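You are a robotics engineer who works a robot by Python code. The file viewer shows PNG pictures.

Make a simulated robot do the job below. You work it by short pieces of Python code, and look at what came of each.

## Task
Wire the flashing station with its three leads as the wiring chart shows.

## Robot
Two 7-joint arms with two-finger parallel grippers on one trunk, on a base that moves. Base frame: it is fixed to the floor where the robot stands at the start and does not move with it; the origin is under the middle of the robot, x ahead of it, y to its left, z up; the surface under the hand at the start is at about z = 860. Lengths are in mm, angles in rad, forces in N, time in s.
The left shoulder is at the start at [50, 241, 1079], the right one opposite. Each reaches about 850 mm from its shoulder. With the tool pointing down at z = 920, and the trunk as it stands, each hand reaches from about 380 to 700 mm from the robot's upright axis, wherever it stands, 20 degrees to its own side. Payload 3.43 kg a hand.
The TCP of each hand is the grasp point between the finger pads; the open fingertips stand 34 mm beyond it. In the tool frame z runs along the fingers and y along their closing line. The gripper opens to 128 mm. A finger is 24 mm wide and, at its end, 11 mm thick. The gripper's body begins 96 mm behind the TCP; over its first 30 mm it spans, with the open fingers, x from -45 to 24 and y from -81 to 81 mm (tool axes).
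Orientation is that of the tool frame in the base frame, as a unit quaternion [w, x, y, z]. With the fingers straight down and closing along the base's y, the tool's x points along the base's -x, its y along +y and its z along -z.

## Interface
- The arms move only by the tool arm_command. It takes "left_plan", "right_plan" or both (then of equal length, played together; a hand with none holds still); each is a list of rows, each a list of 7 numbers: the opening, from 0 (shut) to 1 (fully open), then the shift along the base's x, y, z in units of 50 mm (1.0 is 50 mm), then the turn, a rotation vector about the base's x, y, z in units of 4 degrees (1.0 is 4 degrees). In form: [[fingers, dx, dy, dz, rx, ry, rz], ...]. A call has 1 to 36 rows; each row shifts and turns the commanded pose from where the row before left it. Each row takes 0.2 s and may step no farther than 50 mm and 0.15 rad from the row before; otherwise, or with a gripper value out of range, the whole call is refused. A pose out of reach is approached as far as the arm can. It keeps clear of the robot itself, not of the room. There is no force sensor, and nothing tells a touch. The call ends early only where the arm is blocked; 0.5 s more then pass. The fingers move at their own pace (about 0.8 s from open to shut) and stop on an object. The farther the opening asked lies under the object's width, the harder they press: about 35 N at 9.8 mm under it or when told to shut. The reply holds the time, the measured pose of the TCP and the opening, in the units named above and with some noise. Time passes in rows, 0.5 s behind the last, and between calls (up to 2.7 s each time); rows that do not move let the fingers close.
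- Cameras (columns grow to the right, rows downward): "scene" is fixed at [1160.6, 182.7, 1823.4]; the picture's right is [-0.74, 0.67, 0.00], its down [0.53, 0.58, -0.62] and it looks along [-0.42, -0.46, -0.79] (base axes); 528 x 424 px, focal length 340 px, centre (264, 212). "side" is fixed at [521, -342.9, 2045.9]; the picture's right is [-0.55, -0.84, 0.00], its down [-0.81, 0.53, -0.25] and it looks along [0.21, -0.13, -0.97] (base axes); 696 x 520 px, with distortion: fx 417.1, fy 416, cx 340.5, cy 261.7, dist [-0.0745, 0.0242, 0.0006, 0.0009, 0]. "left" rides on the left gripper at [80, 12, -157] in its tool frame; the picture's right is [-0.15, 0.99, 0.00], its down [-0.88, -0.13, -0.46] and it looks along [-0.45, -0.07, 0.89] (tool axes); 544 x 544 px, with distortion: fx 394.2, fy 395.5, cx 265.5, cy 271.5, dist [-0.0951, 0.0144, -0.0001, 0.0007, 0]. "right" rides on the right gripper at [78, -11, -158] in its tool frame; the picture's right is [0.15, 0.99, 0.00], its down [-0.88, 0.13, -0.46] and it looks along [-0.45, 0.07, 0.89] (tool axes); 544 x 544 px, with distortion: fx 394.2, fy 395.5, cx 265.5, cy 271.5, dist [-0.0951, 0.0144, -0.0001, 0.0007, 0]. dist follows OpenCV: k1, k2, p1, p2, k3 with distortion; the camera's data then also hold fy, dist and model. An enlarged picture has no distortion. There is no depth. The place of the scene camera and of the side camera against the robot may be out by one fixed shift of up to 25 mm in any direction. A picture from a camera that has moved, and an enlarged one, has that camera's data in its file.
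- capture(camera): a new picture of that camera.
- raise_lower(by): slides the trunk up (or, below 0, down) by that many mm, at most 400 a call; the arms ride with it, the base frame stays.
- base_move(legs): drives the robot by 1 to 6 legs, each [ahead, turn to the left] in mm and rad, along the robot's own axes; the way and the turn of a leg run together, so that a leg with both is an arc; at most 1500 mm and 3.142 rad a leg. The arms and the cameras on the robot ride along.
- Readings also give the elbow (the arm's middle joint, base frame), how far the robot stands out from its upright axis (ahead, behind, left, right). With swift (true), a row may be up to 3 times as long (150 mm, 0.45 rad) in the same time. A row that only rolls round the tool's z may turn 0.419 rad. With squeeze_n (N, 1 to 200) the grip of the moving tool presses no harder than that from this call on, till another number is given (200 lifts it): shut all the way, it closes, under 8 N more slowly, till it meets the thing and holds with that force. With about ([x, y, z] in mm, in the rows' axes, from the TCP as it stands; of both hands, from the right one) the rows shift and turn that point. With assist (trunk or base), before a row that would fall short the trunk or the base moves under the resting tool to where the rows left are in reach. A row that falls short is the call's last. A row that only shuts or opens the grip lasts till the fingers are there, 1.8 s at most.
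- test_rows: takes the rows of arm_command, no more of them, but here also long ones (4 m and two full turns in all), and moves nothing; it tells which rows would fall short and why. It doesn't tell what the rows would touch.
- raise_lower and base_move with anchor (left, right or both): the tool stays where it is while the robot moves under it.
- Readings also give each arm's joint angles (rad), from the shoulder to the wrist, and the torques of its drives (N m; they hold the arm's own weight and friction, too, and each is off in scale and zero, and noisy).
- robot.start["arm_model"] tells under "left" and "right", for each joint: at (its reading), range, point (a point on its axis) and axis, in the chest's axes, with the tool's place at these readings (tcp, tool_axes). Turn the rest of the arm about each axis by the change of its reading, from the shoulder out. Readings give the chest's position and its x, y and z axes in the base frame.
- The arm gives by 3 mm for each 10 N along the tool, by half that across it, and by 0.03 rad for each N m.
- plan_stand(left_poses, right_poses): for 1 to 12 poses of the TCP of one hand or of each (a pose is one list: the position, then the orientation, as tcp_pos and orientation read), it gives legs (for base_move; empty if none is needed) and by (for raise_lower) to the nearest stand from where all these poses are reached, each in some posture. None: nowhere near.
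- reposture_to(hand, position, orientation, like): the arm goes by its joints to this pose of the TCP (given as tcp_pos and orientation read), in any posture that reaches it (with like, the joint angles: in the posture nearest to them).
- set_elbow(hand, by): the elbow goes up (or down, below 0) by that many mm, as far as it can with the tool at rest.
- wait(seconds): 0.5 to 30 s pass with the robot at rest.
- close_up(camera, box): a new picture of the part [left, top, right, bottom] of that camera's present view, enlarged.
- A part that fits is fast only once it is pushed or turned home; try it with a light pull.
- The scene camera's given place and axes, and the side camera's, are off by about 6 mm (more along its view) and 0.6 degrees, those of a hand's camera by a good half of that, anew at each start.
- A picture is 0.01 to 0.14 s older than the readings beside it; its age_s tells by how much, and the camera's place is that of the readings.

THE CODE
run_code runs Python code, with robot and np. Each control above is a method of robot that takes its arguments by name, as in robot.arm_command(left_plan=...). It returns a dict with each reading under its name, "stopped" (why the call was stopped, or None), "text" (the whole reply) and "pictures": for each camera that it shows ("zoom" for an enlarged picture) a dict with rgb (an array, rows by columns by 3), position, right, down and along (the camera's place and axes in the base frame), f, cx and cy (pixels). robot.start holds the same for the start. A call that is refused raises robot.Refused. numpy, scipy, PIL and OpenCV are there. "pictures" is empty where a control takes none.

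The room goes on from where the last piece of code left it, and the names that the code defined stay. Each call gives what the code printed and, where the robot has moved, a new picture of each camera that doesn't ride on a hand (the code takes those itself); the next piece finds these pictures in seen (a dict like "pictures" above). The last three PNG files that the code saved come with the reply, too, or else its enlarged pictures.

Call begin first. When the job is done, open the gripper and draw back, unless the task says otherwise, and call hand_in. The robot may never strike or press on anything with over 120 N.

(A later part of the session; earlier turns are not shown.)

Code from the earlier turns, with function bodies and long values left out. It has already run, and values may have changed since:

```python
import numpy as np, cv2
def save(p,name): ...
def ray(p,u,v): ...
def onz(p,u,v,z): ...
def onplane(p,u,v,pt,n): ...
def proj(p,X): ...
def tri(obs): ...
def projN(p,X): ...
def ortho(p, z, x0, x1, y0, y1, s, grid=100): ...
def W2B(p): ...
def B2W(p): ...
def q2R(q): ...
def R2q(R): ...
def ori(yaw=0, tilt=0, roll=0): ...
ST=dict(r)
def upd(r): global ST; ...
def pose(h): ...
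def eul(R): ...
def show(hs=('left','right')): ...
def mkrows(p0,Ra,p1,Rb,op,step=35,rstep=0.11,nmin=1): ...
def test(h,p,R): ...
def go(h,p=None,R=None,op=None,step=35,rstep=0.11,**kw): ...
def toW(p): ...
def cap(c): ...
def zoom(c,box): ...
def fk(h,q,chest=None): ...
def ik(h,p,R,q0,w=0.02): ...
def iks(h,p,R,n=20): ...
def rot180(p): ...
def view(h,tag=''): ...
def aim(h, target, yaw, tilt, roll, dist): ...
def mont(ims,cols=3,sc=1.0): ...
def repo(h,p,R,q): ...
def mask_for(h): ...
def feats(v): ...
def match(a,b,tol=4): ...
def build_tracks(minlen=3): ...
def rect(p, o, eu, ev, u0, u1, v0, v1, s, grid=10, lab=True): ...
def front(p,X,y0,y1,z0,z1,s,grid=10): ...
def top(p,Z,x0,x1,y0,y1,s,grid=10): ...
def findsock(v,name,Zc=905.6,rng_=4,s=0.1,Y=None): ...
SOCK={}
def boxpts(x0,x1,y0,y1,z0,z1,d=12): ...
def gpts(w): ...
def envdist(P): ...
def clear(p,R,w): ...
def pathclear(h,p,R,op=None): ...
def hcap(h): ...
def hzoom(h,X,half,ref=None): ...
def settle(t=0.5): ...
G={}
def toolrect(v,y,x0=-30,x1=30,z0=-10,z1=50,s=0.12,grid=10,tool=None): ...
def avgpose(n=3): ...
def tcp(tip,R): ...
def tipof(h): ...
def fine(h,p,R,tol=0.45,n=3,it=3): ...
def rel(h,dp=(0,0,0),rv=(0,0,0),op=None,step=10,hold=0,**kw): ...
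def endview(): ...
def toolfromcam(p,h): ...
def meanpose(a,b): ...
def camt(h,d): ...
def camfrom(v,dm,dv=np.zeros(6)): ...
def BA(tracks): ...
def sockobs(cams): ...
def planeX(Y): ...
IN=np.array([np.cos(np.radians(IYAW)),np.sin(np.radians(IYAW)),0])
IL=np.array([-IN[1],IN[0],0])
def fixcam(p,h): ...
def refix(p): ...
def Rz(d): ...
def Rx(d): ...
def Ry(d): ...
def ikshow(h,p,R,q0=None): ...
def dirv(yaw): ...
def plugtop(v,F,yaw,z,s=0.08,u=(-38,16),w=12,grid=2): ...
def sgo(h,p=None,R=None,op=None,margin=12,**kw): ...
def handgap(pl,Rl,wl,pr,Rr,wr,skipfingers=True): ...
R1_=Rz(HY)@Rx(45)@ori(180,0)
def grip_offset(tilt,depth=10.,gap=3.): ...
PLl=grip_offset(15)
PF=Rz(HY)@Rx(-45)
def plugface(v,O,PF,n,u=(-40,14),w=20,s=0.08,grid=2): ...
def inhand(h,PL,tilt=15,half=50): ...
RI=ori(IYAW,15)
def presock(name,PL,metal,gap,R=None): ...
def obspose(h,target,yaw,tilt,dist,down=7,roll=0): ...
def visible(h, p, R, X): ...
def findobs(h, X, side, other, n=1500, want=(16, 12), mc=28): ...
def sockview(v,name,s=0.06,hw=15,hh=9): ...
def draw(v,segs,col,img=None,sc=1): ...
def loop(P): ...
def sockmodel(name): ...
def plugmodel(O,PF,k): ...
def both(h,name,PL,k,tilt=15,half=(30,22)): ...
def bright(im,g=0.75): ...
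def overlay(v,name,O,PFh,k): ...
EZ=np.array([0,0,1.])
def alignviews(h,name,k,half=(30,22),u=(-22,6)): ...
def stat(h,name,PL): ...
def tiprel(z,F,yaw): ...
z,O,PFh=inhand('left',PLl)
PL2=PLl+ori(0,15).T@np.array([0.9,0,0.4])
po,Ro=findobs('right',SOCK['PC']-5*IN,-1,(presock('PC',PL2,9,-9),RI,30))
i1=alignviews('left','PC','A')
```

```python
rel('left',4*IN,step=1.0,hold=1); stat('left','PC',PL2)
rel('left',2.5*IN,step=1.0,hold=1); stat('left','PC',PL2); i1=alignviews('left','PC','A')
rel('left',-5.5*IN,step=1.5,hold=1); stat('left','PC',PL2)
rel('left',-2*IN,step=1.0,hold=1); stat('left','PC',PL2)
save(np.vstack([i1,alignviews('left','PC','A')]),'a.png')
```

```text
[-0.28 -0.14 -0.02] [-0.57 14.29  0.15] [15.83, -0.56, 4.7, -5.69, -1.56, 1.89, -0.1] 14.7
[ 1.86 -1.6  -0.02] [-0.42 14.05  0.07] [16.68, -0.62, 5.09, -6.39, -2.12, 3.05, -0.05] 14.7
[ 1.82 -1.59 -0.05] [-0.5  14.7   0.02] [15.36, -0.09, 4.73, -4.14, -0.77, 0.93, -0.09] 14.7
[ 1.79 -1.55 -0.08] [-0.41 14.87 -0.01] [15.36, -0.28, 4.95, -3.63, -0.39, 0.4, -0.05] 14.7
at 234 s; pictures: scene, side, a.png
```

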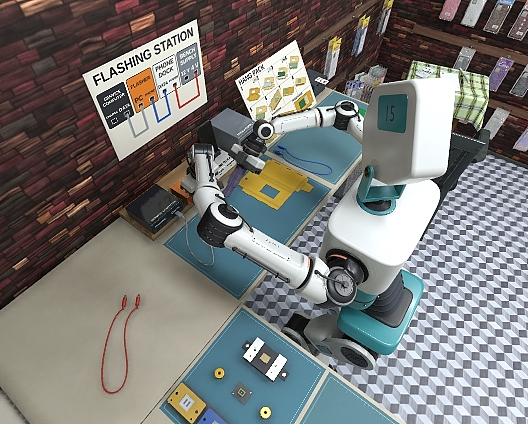

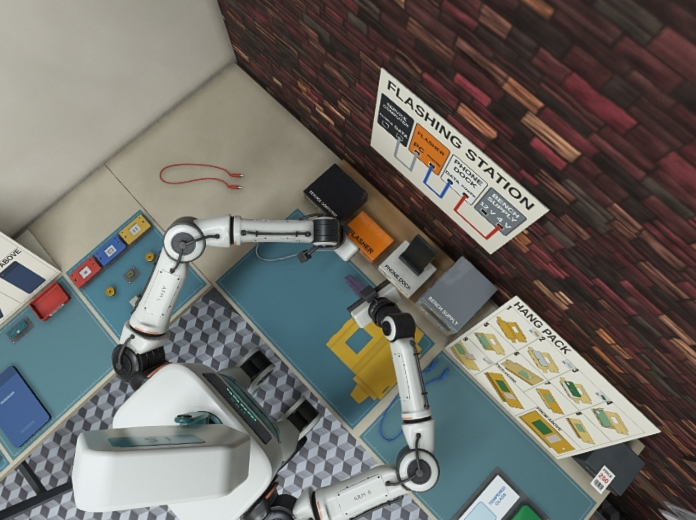

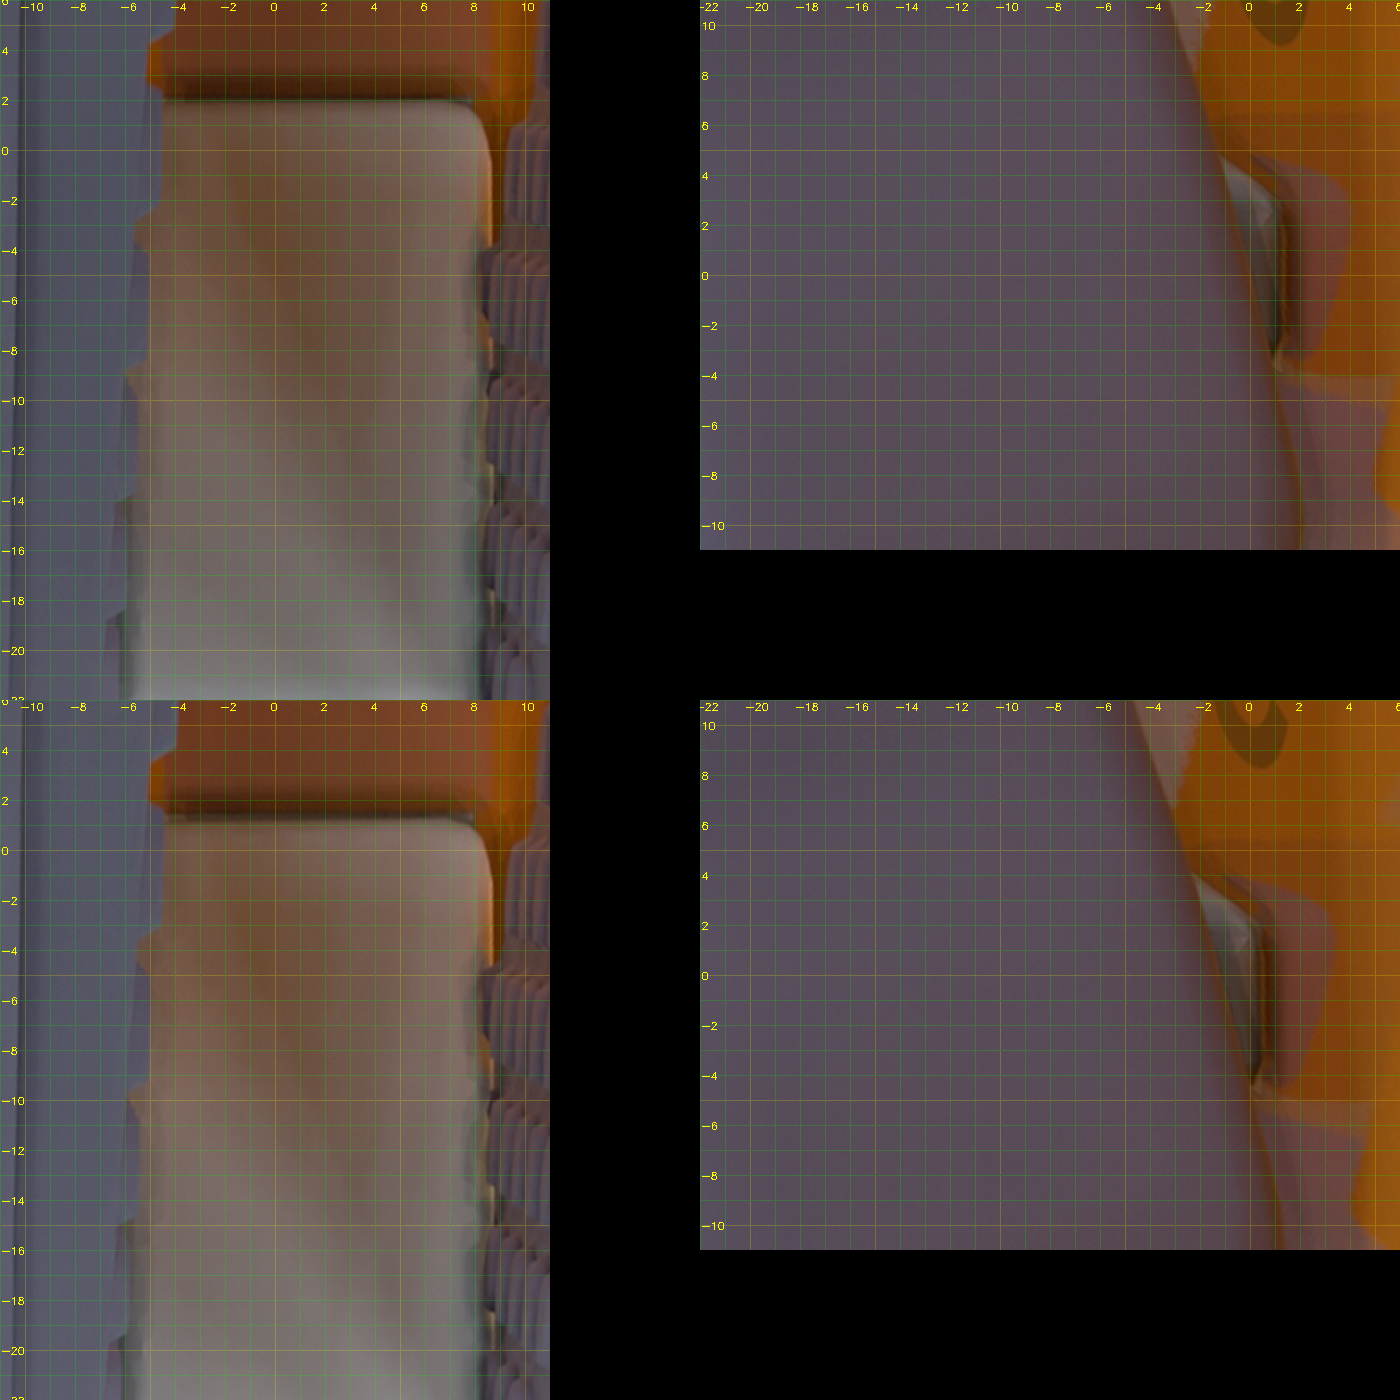

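```python
rel('left',-1.8*IN,step=1.0,hold=1); stat('left','PC',PL2); i1=alignviews('left','PC','A')
rel('left',3*IN,step=1.0,hold=1); stat('left','PC',PL2); rel('left',op=0.2,hold=2)
rel('left',-3*IN,step=3); rel('left',-45*RI[:,2],step=9)
zb=hzoom('right',(SOCK['PC']+SOCK['cDATA'])/2-25*IN,60)
sgo('left',[220,-160,1030],ori(-10,20))
save(i1,'a.png'); save(mont([bright(rot180(zb)),rot180(hcap('left'))],2),'b.png')
```

```text
[ 1.85 -1.58 -0.01] [-0.43 15.26 -0.13] [14.88, -1.1, 5.18, -2.0, 0.43, -0.4, -0.04] 14.7
[ 1.88 -1.67  0.01] [-0.45 15.08 -0.27] [14.43, -0.83, 4.54, -2.74, -0.19, 0.26, -0.06] 14.7
at 240 s; pictures: scene, side, a.png, b.png
```

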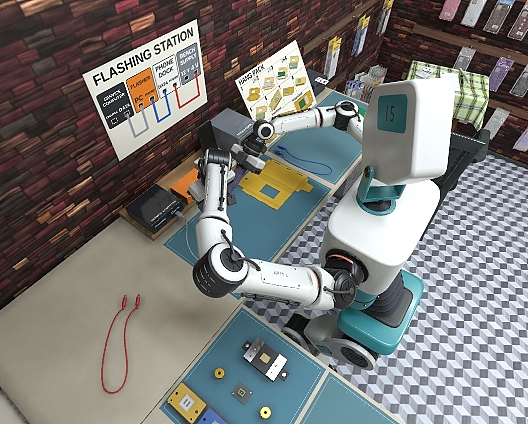

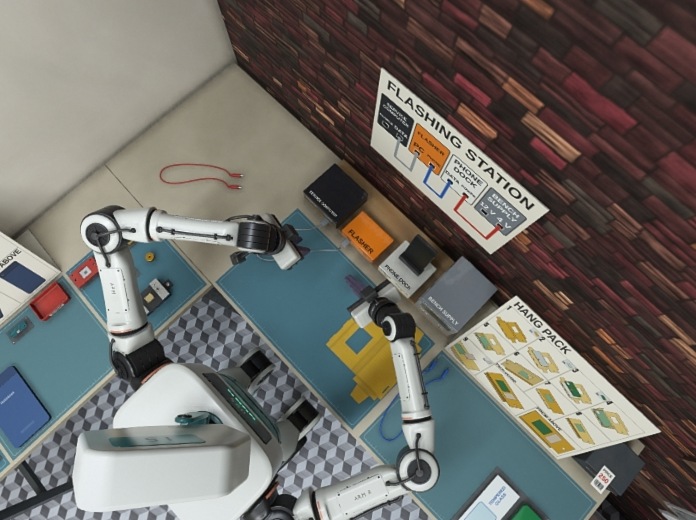

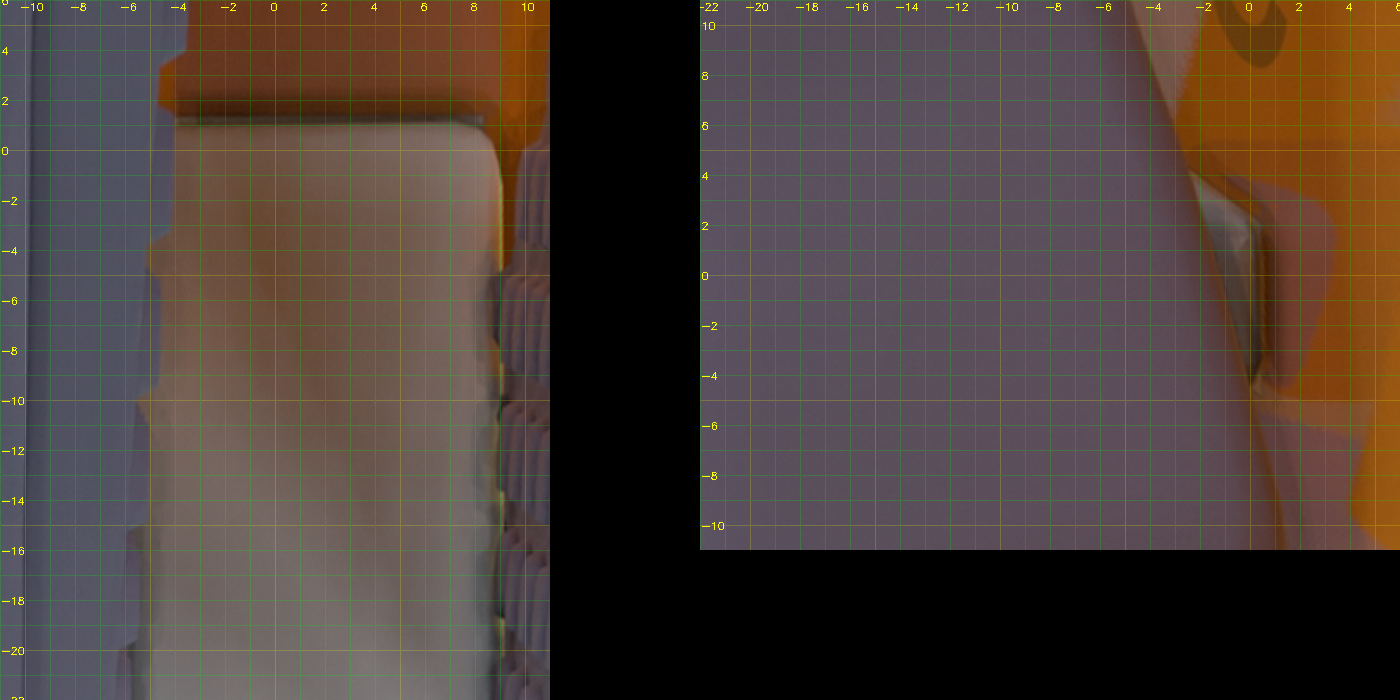

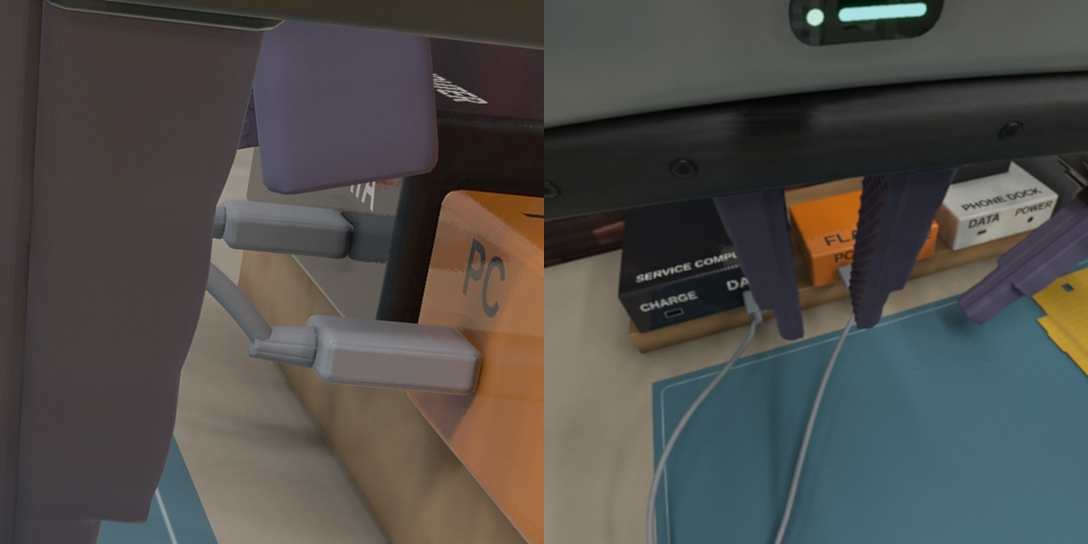

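```python
for n in ['PHONE','dDATA','POWER']:
    print(n); ikshow('left',presock(n,PLl,0,-8),RI)
for n in ['dDATA','POWER','V4']:
    print(n); ikshow('right',presock(n,PLl,0,0),RI,[1.9,0.6,-1.6,1.6,1.5,-1.4,1.1])
sgo('right',[210,-400,1010],ori(60,25))
R=ori(3,0); sgo('right',tcp([262,-655,915],R),R,op=1.0); settle(); show(['right'])
v=hcap('right'); z=hzoom('right',[268,-655,872],70,v); G['h']=z
save(top(z,876,220,320,-700,-615,0.12,10),'a.png'); save(rot180(v),'b.png')
```

```text
PHONE
   left [ 1.75  0.21 -1.62  1.08  1.54 -1.47  0.86] err 0.0 margin 0.53 elbow [  69.  -62. 1132.] wrist [ 276. -278. 1157.] (-5.0, 'finger', 'fl')
dDATA
   left [ 1.73 -0.05 -1.58  0.83  1.5  -1.5   0.87] err 0.0 margin 0.35 elbow [  71. -142. 1126.] wrist [ 275. -360. 1157.] (-5.0, 'finger', 'dock')
POWER
   left [ 1.71 -0.32 -1.5   0.47  1.43 -1.51  0.78] err 0.002 margin 0.08 elbow [  51. -222. 1118.] wrist [ 274. -420. 1157.] (-5.0, 'finger', 'dock')
dDATA
   right [ 1.75  0.06 -1.61  0.98  1.53 -1.49  0.94] err 0.0 margin 0.46 elbow [  71. -586. 1132.] wrist [ 267. -360. 1157.] (3.0, 'finger', 'dock')
POWER
   right [ 1.77  0.24 -1.64  1.14  1.55 -1.47  0.92] err 0.0 margin 0.53 elbow [  65. -643. 1135.] wrist [ 266. -420. 1157.] (3.0, 'finger', 'dock')
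V4
   right [ 1.77  0.6  -1.63  1.32  1.54 -1.47  0.74] err 0.0 margin 0.54 elbow [  28. -746. 1127.] wrist [ 265. -564. 1157.] (3.0, 'finger', 'sup')
right p [ 262.49 -651.59  949.9 ] yaw,tilt,roll [ 3.32 -0.23  0.11] w 127.6 q [ 2.09  0.68 -2.1   1.28  2.   -1.52  0.41] elb [ -13.07 -773.14 1194.  ]
at 245 s; pictures: scene, side, a.png, b.png
```

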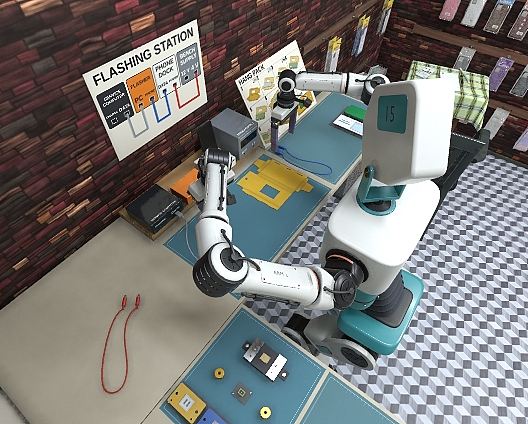

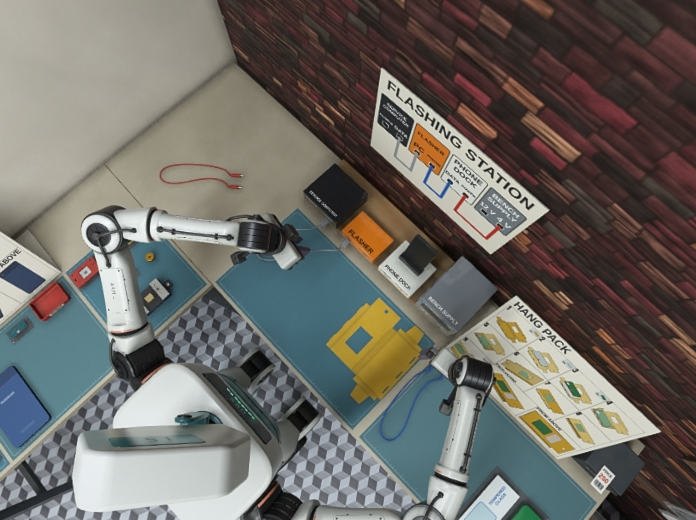

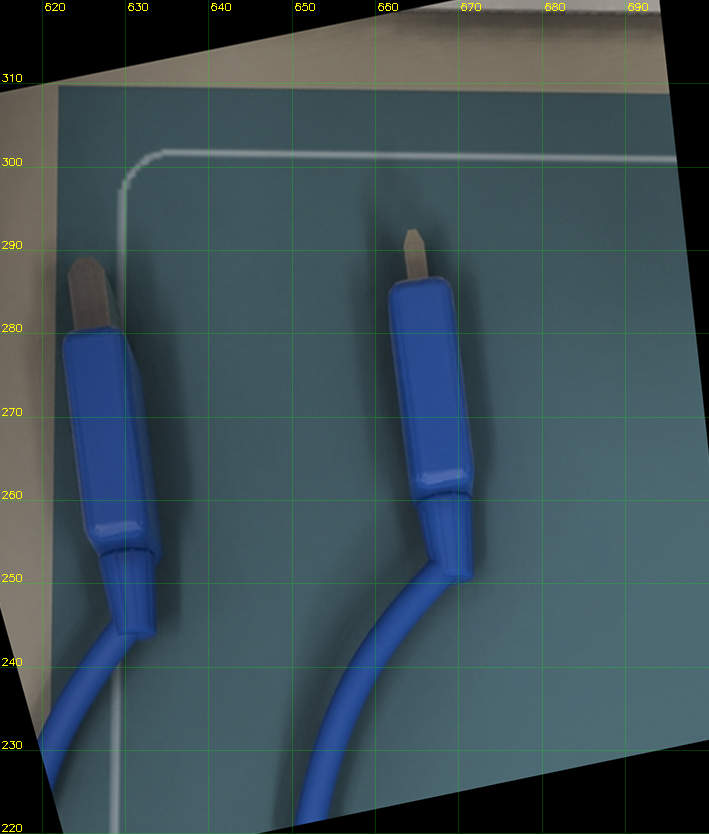

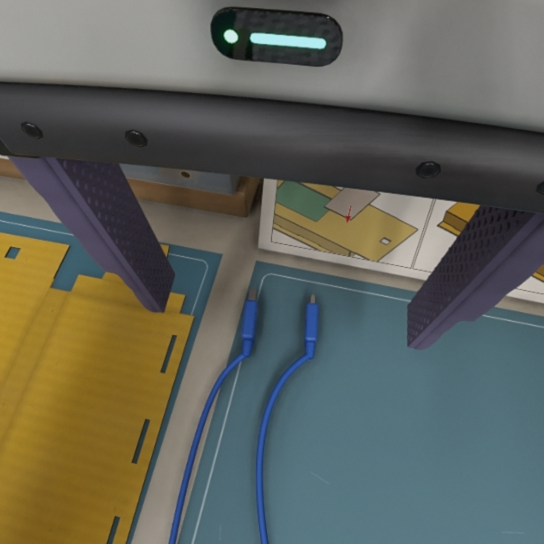

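```python
F=np.array([280.6,-626.0,0]); yaw=6.4; ax,nl=dirv(yaw); R=ori(yaw,0)
print(clear(tcp(F+13.5*ax+[0,0,884],R),R,30),clear(tcp(F+13.5*ax+[0,0,875],R),R,30))
rel('right',op=0.25,hold=3)
sgo('right',tcp(F+13.5*ax+[0,0,884],R),R,op=0.25,margin=2,step=12); settle(); show(['right']); print(ST['right_joint torques'])
z=hzoom('right',F+[0,0,872]-8*ax,45); tiprel(z,F,yaw)
save(mont([plugtop(z,F,yaw,876),plugtop(z,F,yaw,874)],1),'a.png'); save(zoom('scene',[230,70,330,170]),'b.png')
```

```text
(13.0, 'body', 'sup') (9.6, 'body', 'sup')
right p [ 293.9  -626.38  915.  ] yaw,tilt,roll [ 6.35  0.07 -0.09] w 32.7 q [ 1.97  0.57 -2.08  1.15  1.99 -1.47  0.35] elb [  18.11 -744.2  1173.2 ]
[21.07, -1.4, 4.27, -1.86, -0.03, -0.02, 0.04]
fingertip along/left/z 13.22 -1.9 880.59
at 248 s; pictures: scene, side, a.png, b.png
```

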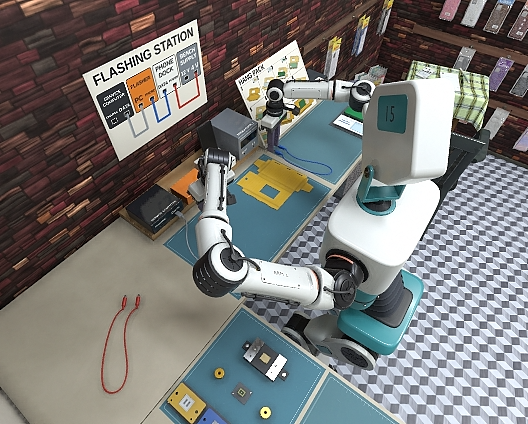

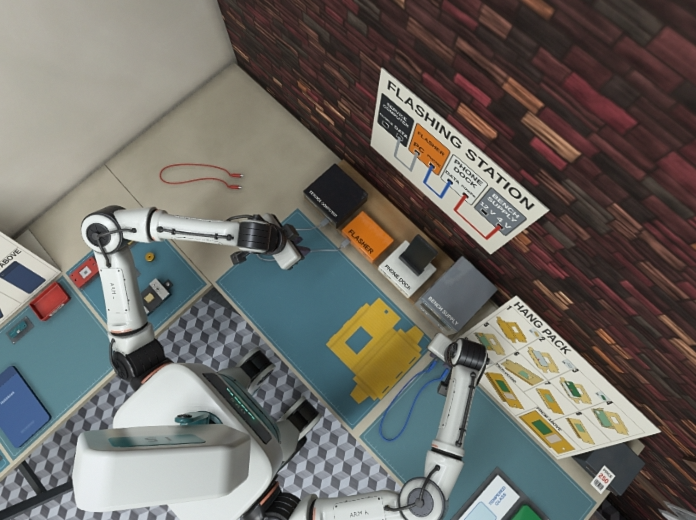

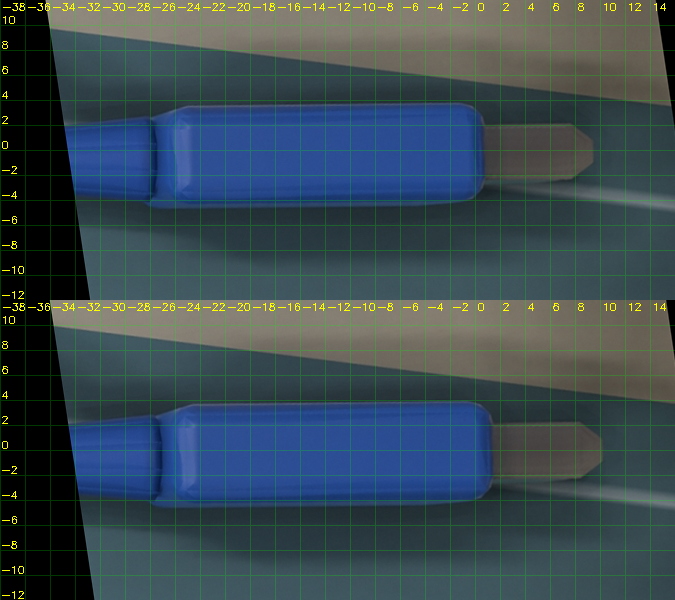

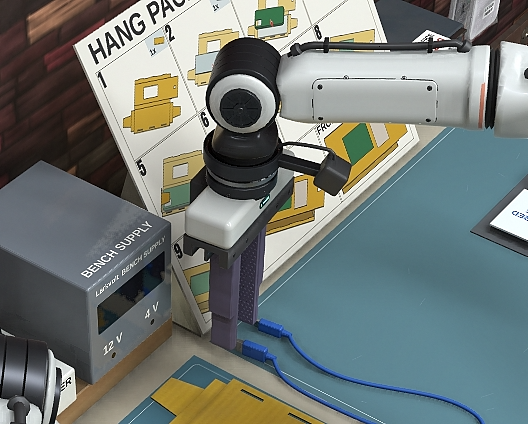

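```python
rel('right',1.3*ax+1.8*nl+[0,0,-17.0],step=5,op=0.2,hold=1)
z=hzoom('right',F+[0,0,872]-8*ax,45); tiprel(z,F,yaw); i1=plugtop(z,F,yaw,874); print(ST['right_joint torques'])
save(i1,'a.png')
```

```text
fingertip along/left/z 14.35 0.42 864.91
[20.76, -1.66, 4.26, -1.61, -0.11, 0.02, 0.11]
at 249 s; pictures: scene, side, a.png
```

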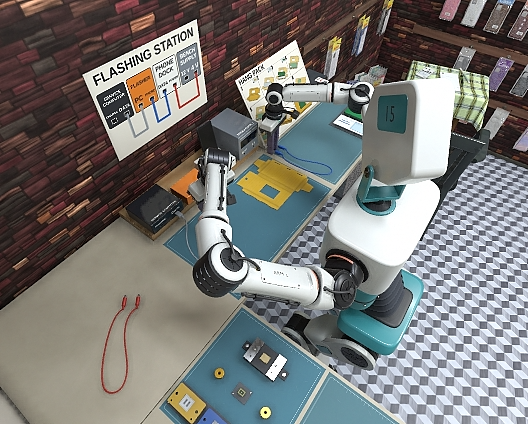

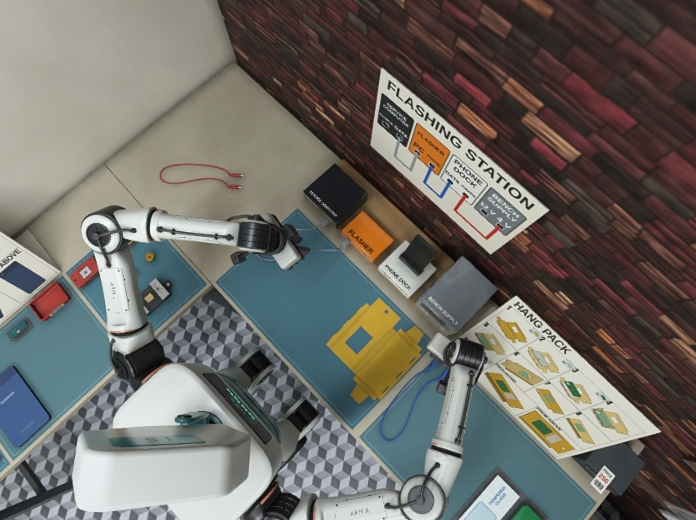

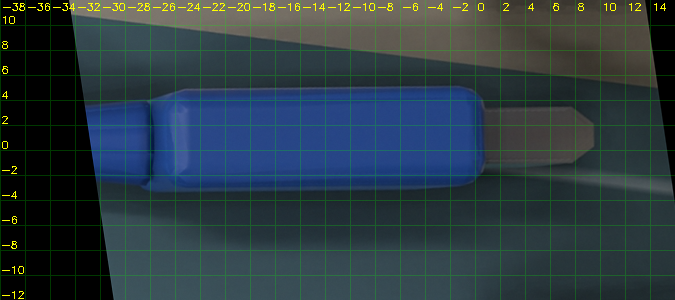

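```python
rel('right',0.6*nl+[0,0,-0.8],hold=1); rel('right',op=0.06,hold=2); rel('right',op=0.0,hold=3); print(ST['right_gripper_width'])
assert 2.5<ST['right_gripper_width']<4.6
HY=-8; HP=np.array([205,-350,975.]); PF=Rz(HY)@Rx(-45)
R1_=Rz(HY)@Rx(45)@ori(0,0); R2_=PF@ori(0,15); PLr=np.array([13.7,0,29.8]); pr_=HP-R1_@PLr; pl_=HP-R2_@PLl
print(handgap(pl_,R2_,36,pr_,R1_,4)); ikshow('right',pr_,R1_); ikshow('left',pl_,R2_)
rel('right',[-6,0,30],step=8)
sgo('right',[200,-620,1080],ori(0,0),step=15,margin=8); settle(); show()
save(rot180(hcap('right')),'a.png')
```

```text
3.1
(61.1, 'body', 'body')
   right [ 1.44  0.64 -1.11  1.67  1.82 -1.24  1.14] err 0.0 margin 0.77 elbow [  24. -760. 1051.] wrist [ 192. -538. 1163.] (86.7, 'body', 'sup')
   left [ 1.4   0.72 -1.1   1.89  1.72 -1.14  1.1 ] err 0.0 margin 0.63 elbow [  10.   82. 1043.] wrist [ 146. -163. 1152.] (86.8, 'finger', 'table')
left p [ 221.56 -159.13 1031.2 ] yaw,tilt,roll [-9.89 19.79  0.08] w 26.0 q [ 2.4   0.7  -2.1   1.77  1.94 -1.27  0.76] elb [ -57.4    81.76 1254.3 ]
right p [ 201.42 -620.66 1079.  ] yaw,tilt,roll [ 0.06 -0.38  0.28] w 3.1 q [ 2.33  0.69 -2.01  1.37  2.12 -1.77  0.6 ] elb [ -43.86 -773.87 1247.1 ]
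at 257 s; pictures: scene, side, a.png
```

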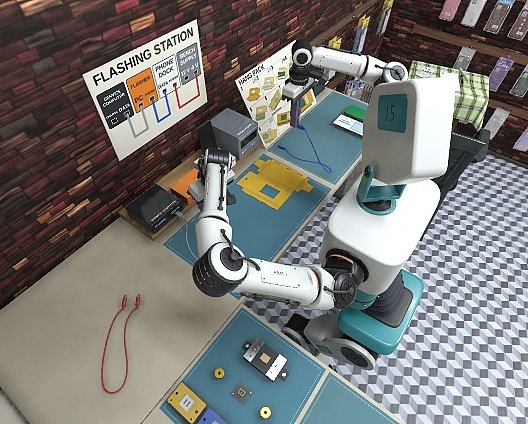

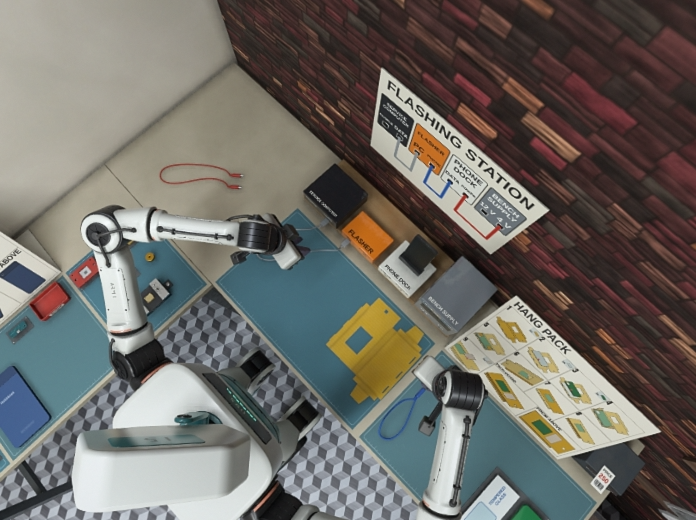

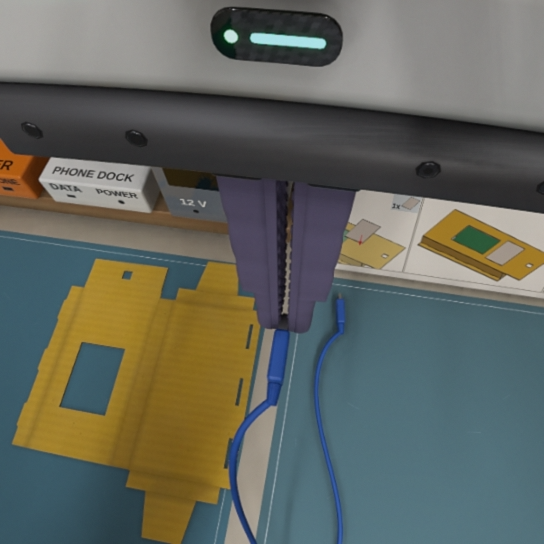

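```python
sgo('left',pl_-120*R2_[:,2],R2_,op=0.3)
Rm_=Rz(HY)@Rx(25)@ori(0,0)
sgo('right',np.array([205,-470,1050])-Rm_@PLr,Rm_,step=12,rstep=0.06)
i1=zoom('side',[290,270,490,470])['rgb']
sgo('right',pr_,R1_,step=12,rstep=0.06); settle()
sgo('left',pl_-35*R2_[:,2],R2_,step=15); settle(); show()
z=hzoom('left',HP-10*PF[:,0],55); t,R=z['tool']; O=t+35*R[:,2]+R@PLl
print('by right',PF.T@(pose('right')[0]+pose('right')[1]@PLr-O))
save(mont([plugface(z,O,PF,4),rot180(hcap('left'))],2),'a.png'); save(mont([i1,zoom('side',[290,270,490,470])['rgb']],2),'b.png')
```

```text
left p [ 179.5  -307.26 1014.1 ] yaw,tilt,roll [ -8.03  14.92 -45.22] w 38.8 q [ 2.1   0.81 -1.93  1.9   2.3  -0.74  0.8 ] elb [ -34.41  103.82 1187.4 ]
right p [ 215.9  -372.68  996.7 ] yaw,tilt,roll [-7.85  0.21 44.56] w 3.1 q [ 1.99  0.67 -1.87  1.67  2.35 -0.85  0.89] elb [   1.01 -766.38 1178.1 ]
by right [-0.67  0.31  1.23]
at 267 s; pictures: scene, side, a.png, b.png
```

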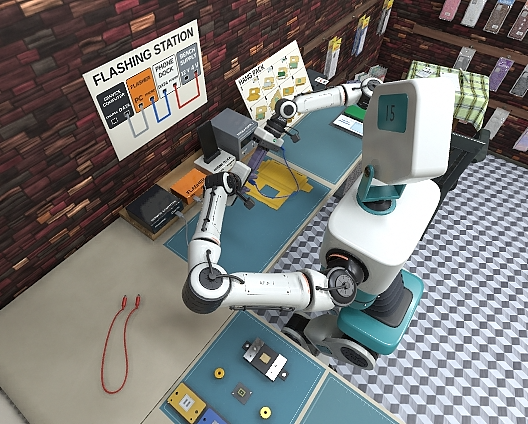

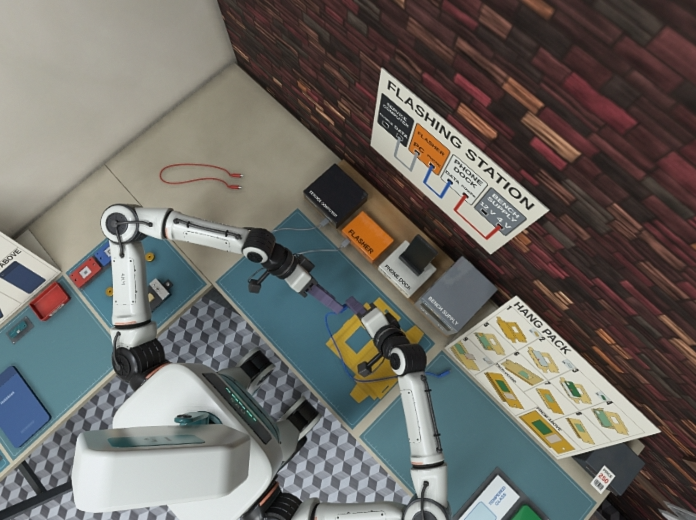

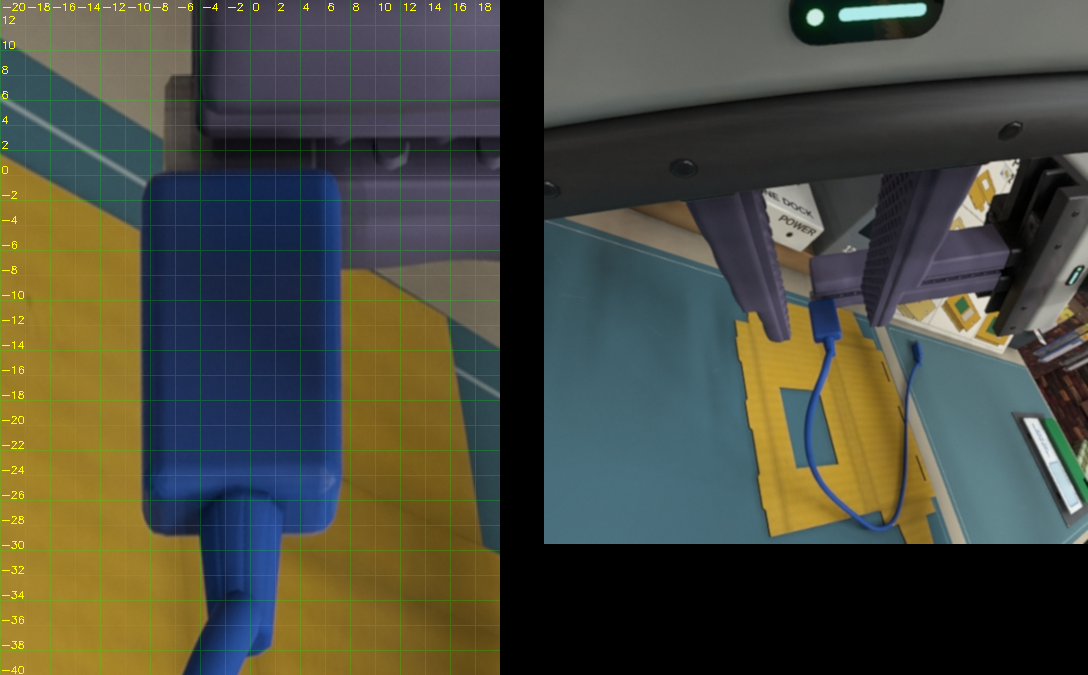

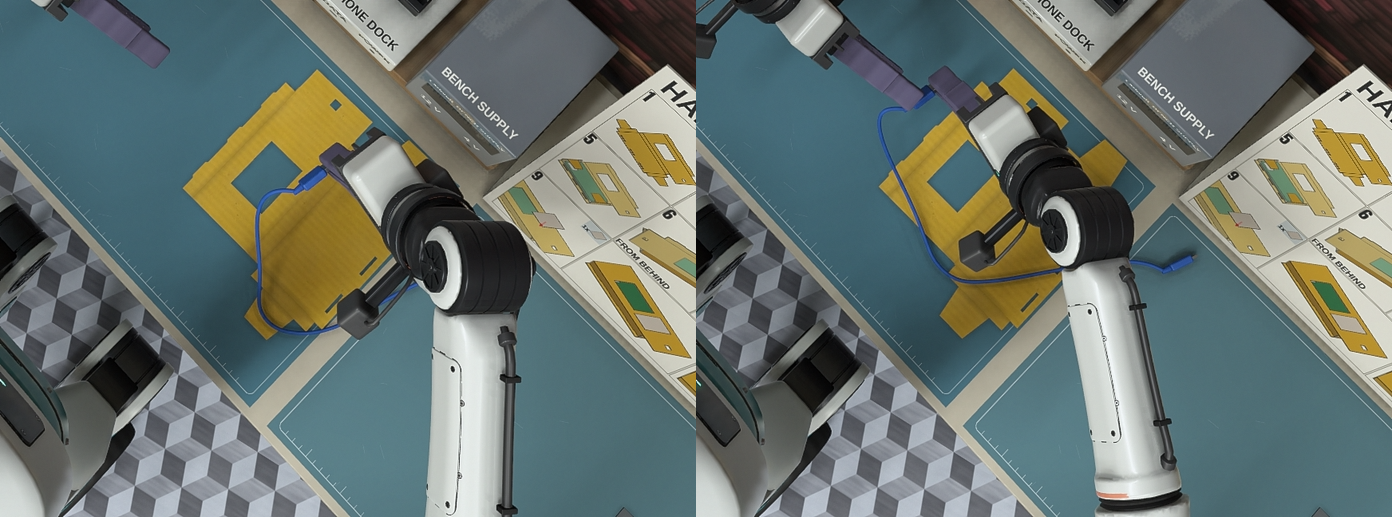

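```python
rel('left',35*R2_[:,2]+PF@np.array([-0.4,0.7,0.6]),step=7,op=0.22,hold=1)
z,O,PFh=inhand('left',PLl); print('by right',PF.T@(pose('right')[0]+pose('right')[1]@PLr-O))
save(mont([plugface(z,O,PFh,4),rot180(z)],2),'a.png')
```

```text
by right [-0.48 -0.18 -0.69]
at 269 s; pictures: scene, side, a.png
```

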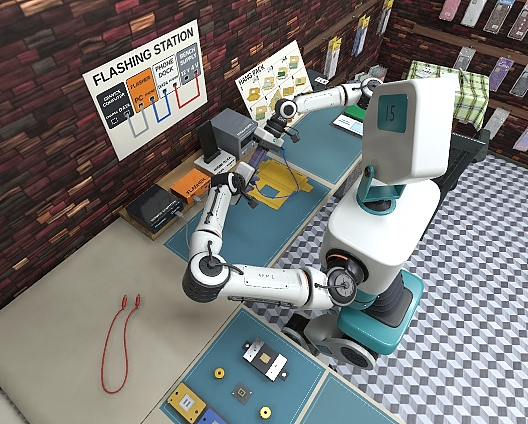

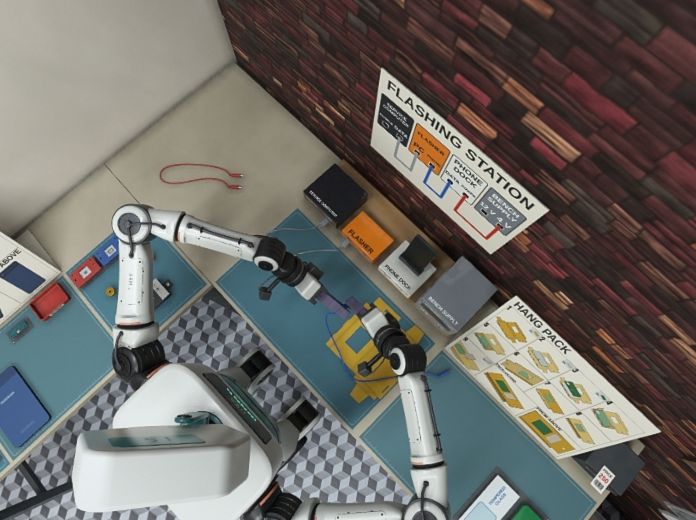

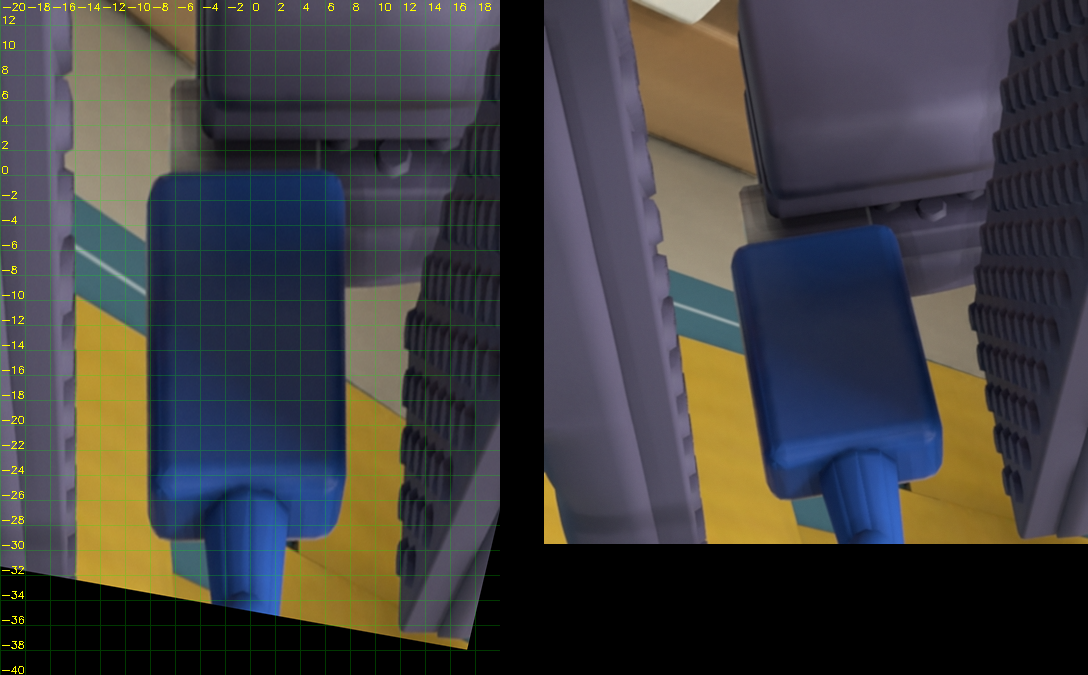

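```python
rel('left',op=0.11,hold=2); rel('left',op=0.0,hold=2); print(ST['left_gripper_width'])
assert 13<ST['left_gripper_width']<16.5
rel('right',op=0.2,hold=2); rel('right',-40*R1_[:,2]+10*PF[:,0],step=10)
z,O,PFh=inhand('left',PLl); i1=plugface(z,O,PFh,4)
PL2=PLl+ori(0,15).T@np.array([0.6,0,0.0])
sgo('right',[190,-520,1060],ori(40,20),op=0.0)
sgo('left',presock('PHONE',PL2,9,45)+[0,0,20],RI,step=12,rstep=0.07)
po,Ro=findobs('right',SOCK['PHONE']-5*IN,-1,(presock('PHONE',PL2,9,-9),RI,30),want=(18,20))
show(); print(pathclear('right',po,Ro))
save(mont([i1,zoom('side',[290,250,490,450])['rgb']],2),'a.png')
```

```text
15.0
obs [ 218.32 -455.87  944.09] yaw,tilt 93 36 az,el,L 19 19 375 (43.1, 'body', 'sup') (112.1, 'body', 'body') elbow [   5. -785. 1061.] wrist [ 224. -594. 1135.]
left p [ 273.1  -278.28  948.5 ] yaw,tilt,roll [-0.83 15.09 -0.06] w 15.0 q [ 2.22  0.2  -2.22  1.42  2.08 -1.11  0.96] elb [  17.41  -57.06 1254.2 ]
right p [ 189.17 -522.28 1061.8 ] yaw,tilt,roll [39.91 20.11  0.03] w 0.0 q [ 2.29  0.81 -1.83  1.77  2.01 -1.4   0.24] elb [ -61.74 -801.29 1223.4 ]
(43.1, 'body', 'sup')
at 279 s; pictures: scene, side, a.png
```

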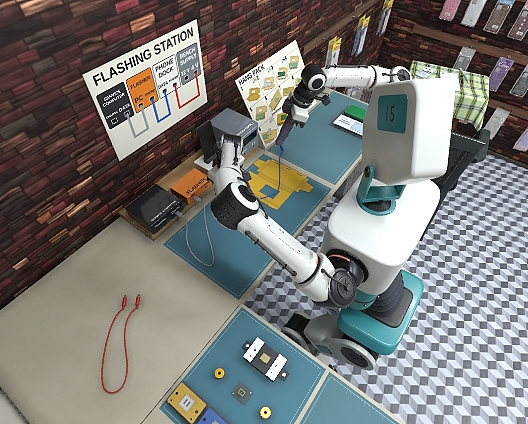

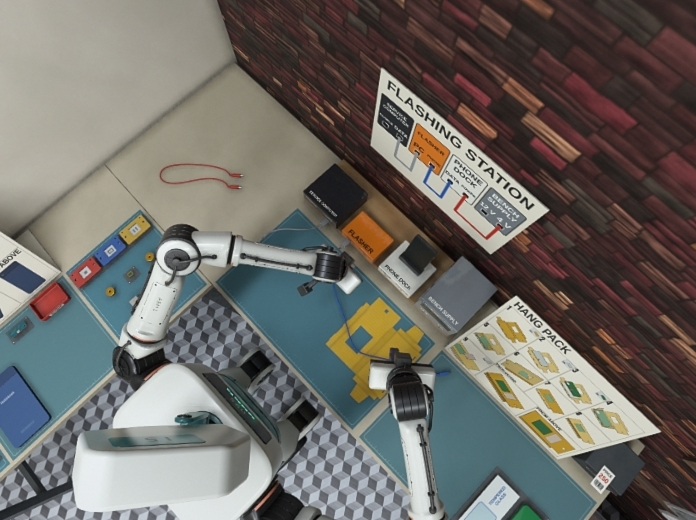

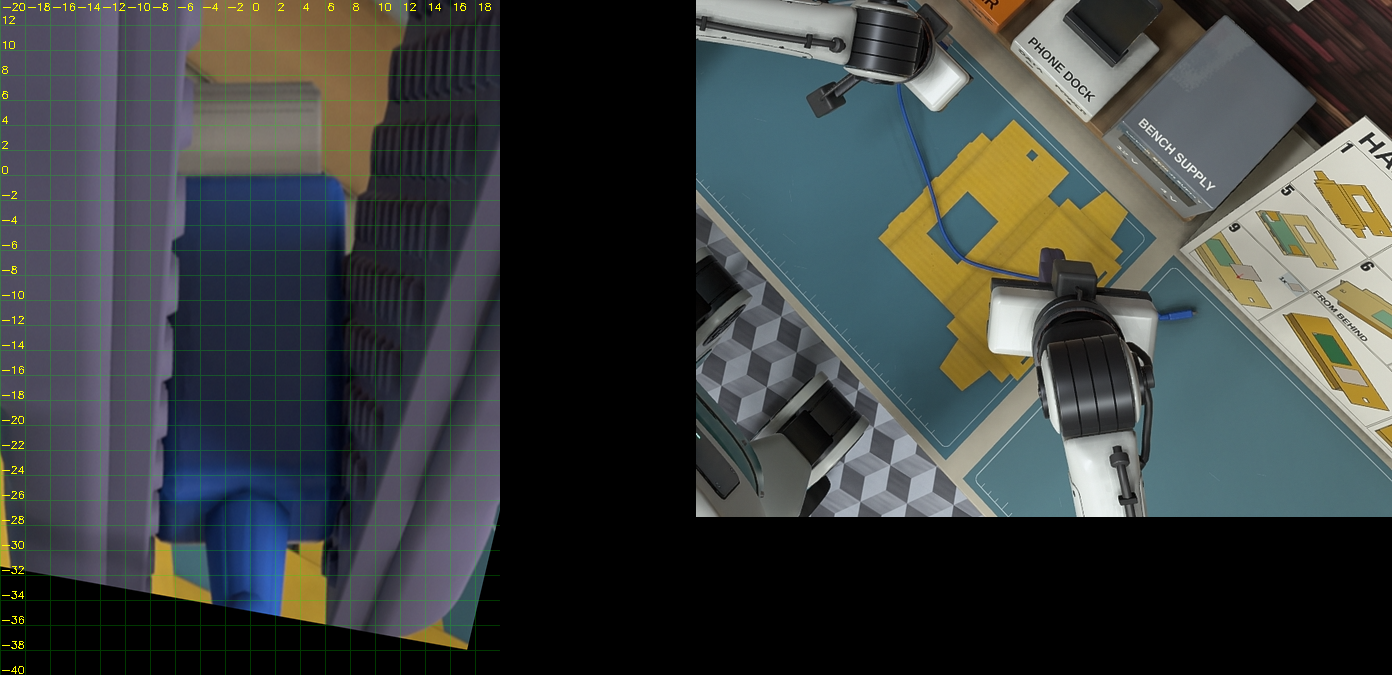

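```python
sgo('right',po+[5,0,18],Ro,step=20)
sgo('left',presock('PHONE',PL2,9,7),RI,step=8,margin=8); settle(); show(); stat('left','PHONE',PL2)
save(alignviews('left','PHONE','A'),'a.png')
```

```text
left p [ 315.11 -278.16  929.3 ] yaw,tilt,roll [-0.75 15.1  -0.07] w 15.0 q [ 2.09  0.16 -2.19  1.22  2.04 -1.14  0.87] elb [  38.27  -74.08 1220.8 ]
right p [ 223.73 -454.1   961.4 ] yaw,tilt,roll [92.63 35.58  0.2 ] w 0.0 q [ 1.8   0.74 -1.67  1.51  2.22 -1.24 -0.92] elb [   0.54 -783.34 1130.6 ]
[-13.38   0.23  -0.18] [-0.75 15.1  -0.07] [15.27, 0.67, 4.27, -3.84, -0.35, 0.27, -0.05] 15.0
at 283 s; pictures: scene, side, a.png
```

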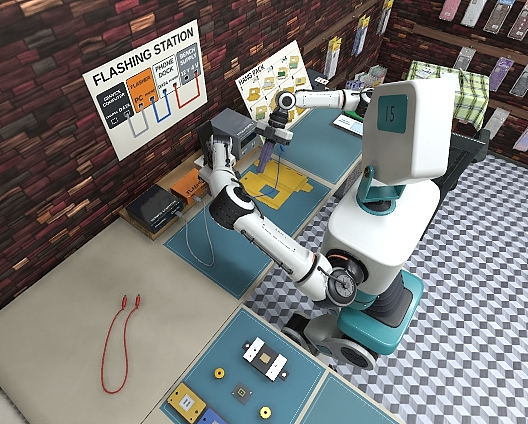

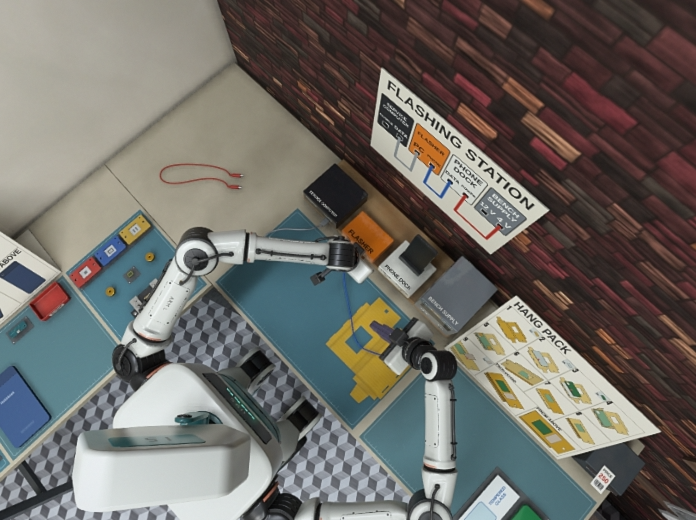

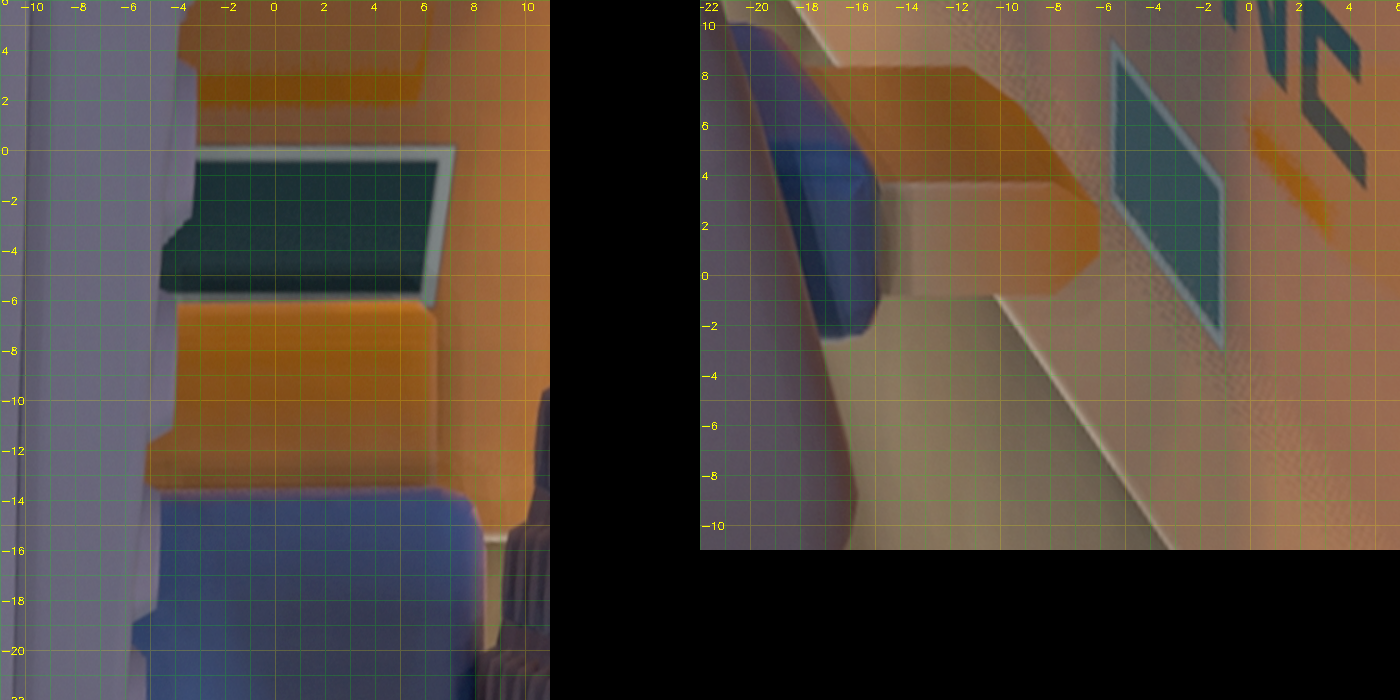

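```python
rel('left',0.45*IL-0.75*EZ+3.0*IN,step=1.5,hold=2); stat('left','PHONE',PL2)
save(alignviews('left','PHONE','A'),'a.png')
```

```text
[-10.53   1.16  -0.28] [-0.75 15.1  -0.07] [15.64, 1.02, 3.86, -3.41, -0.36, 0.31, -0.05] 15.0
at 284 s; pictures: scene, side, a.png
```

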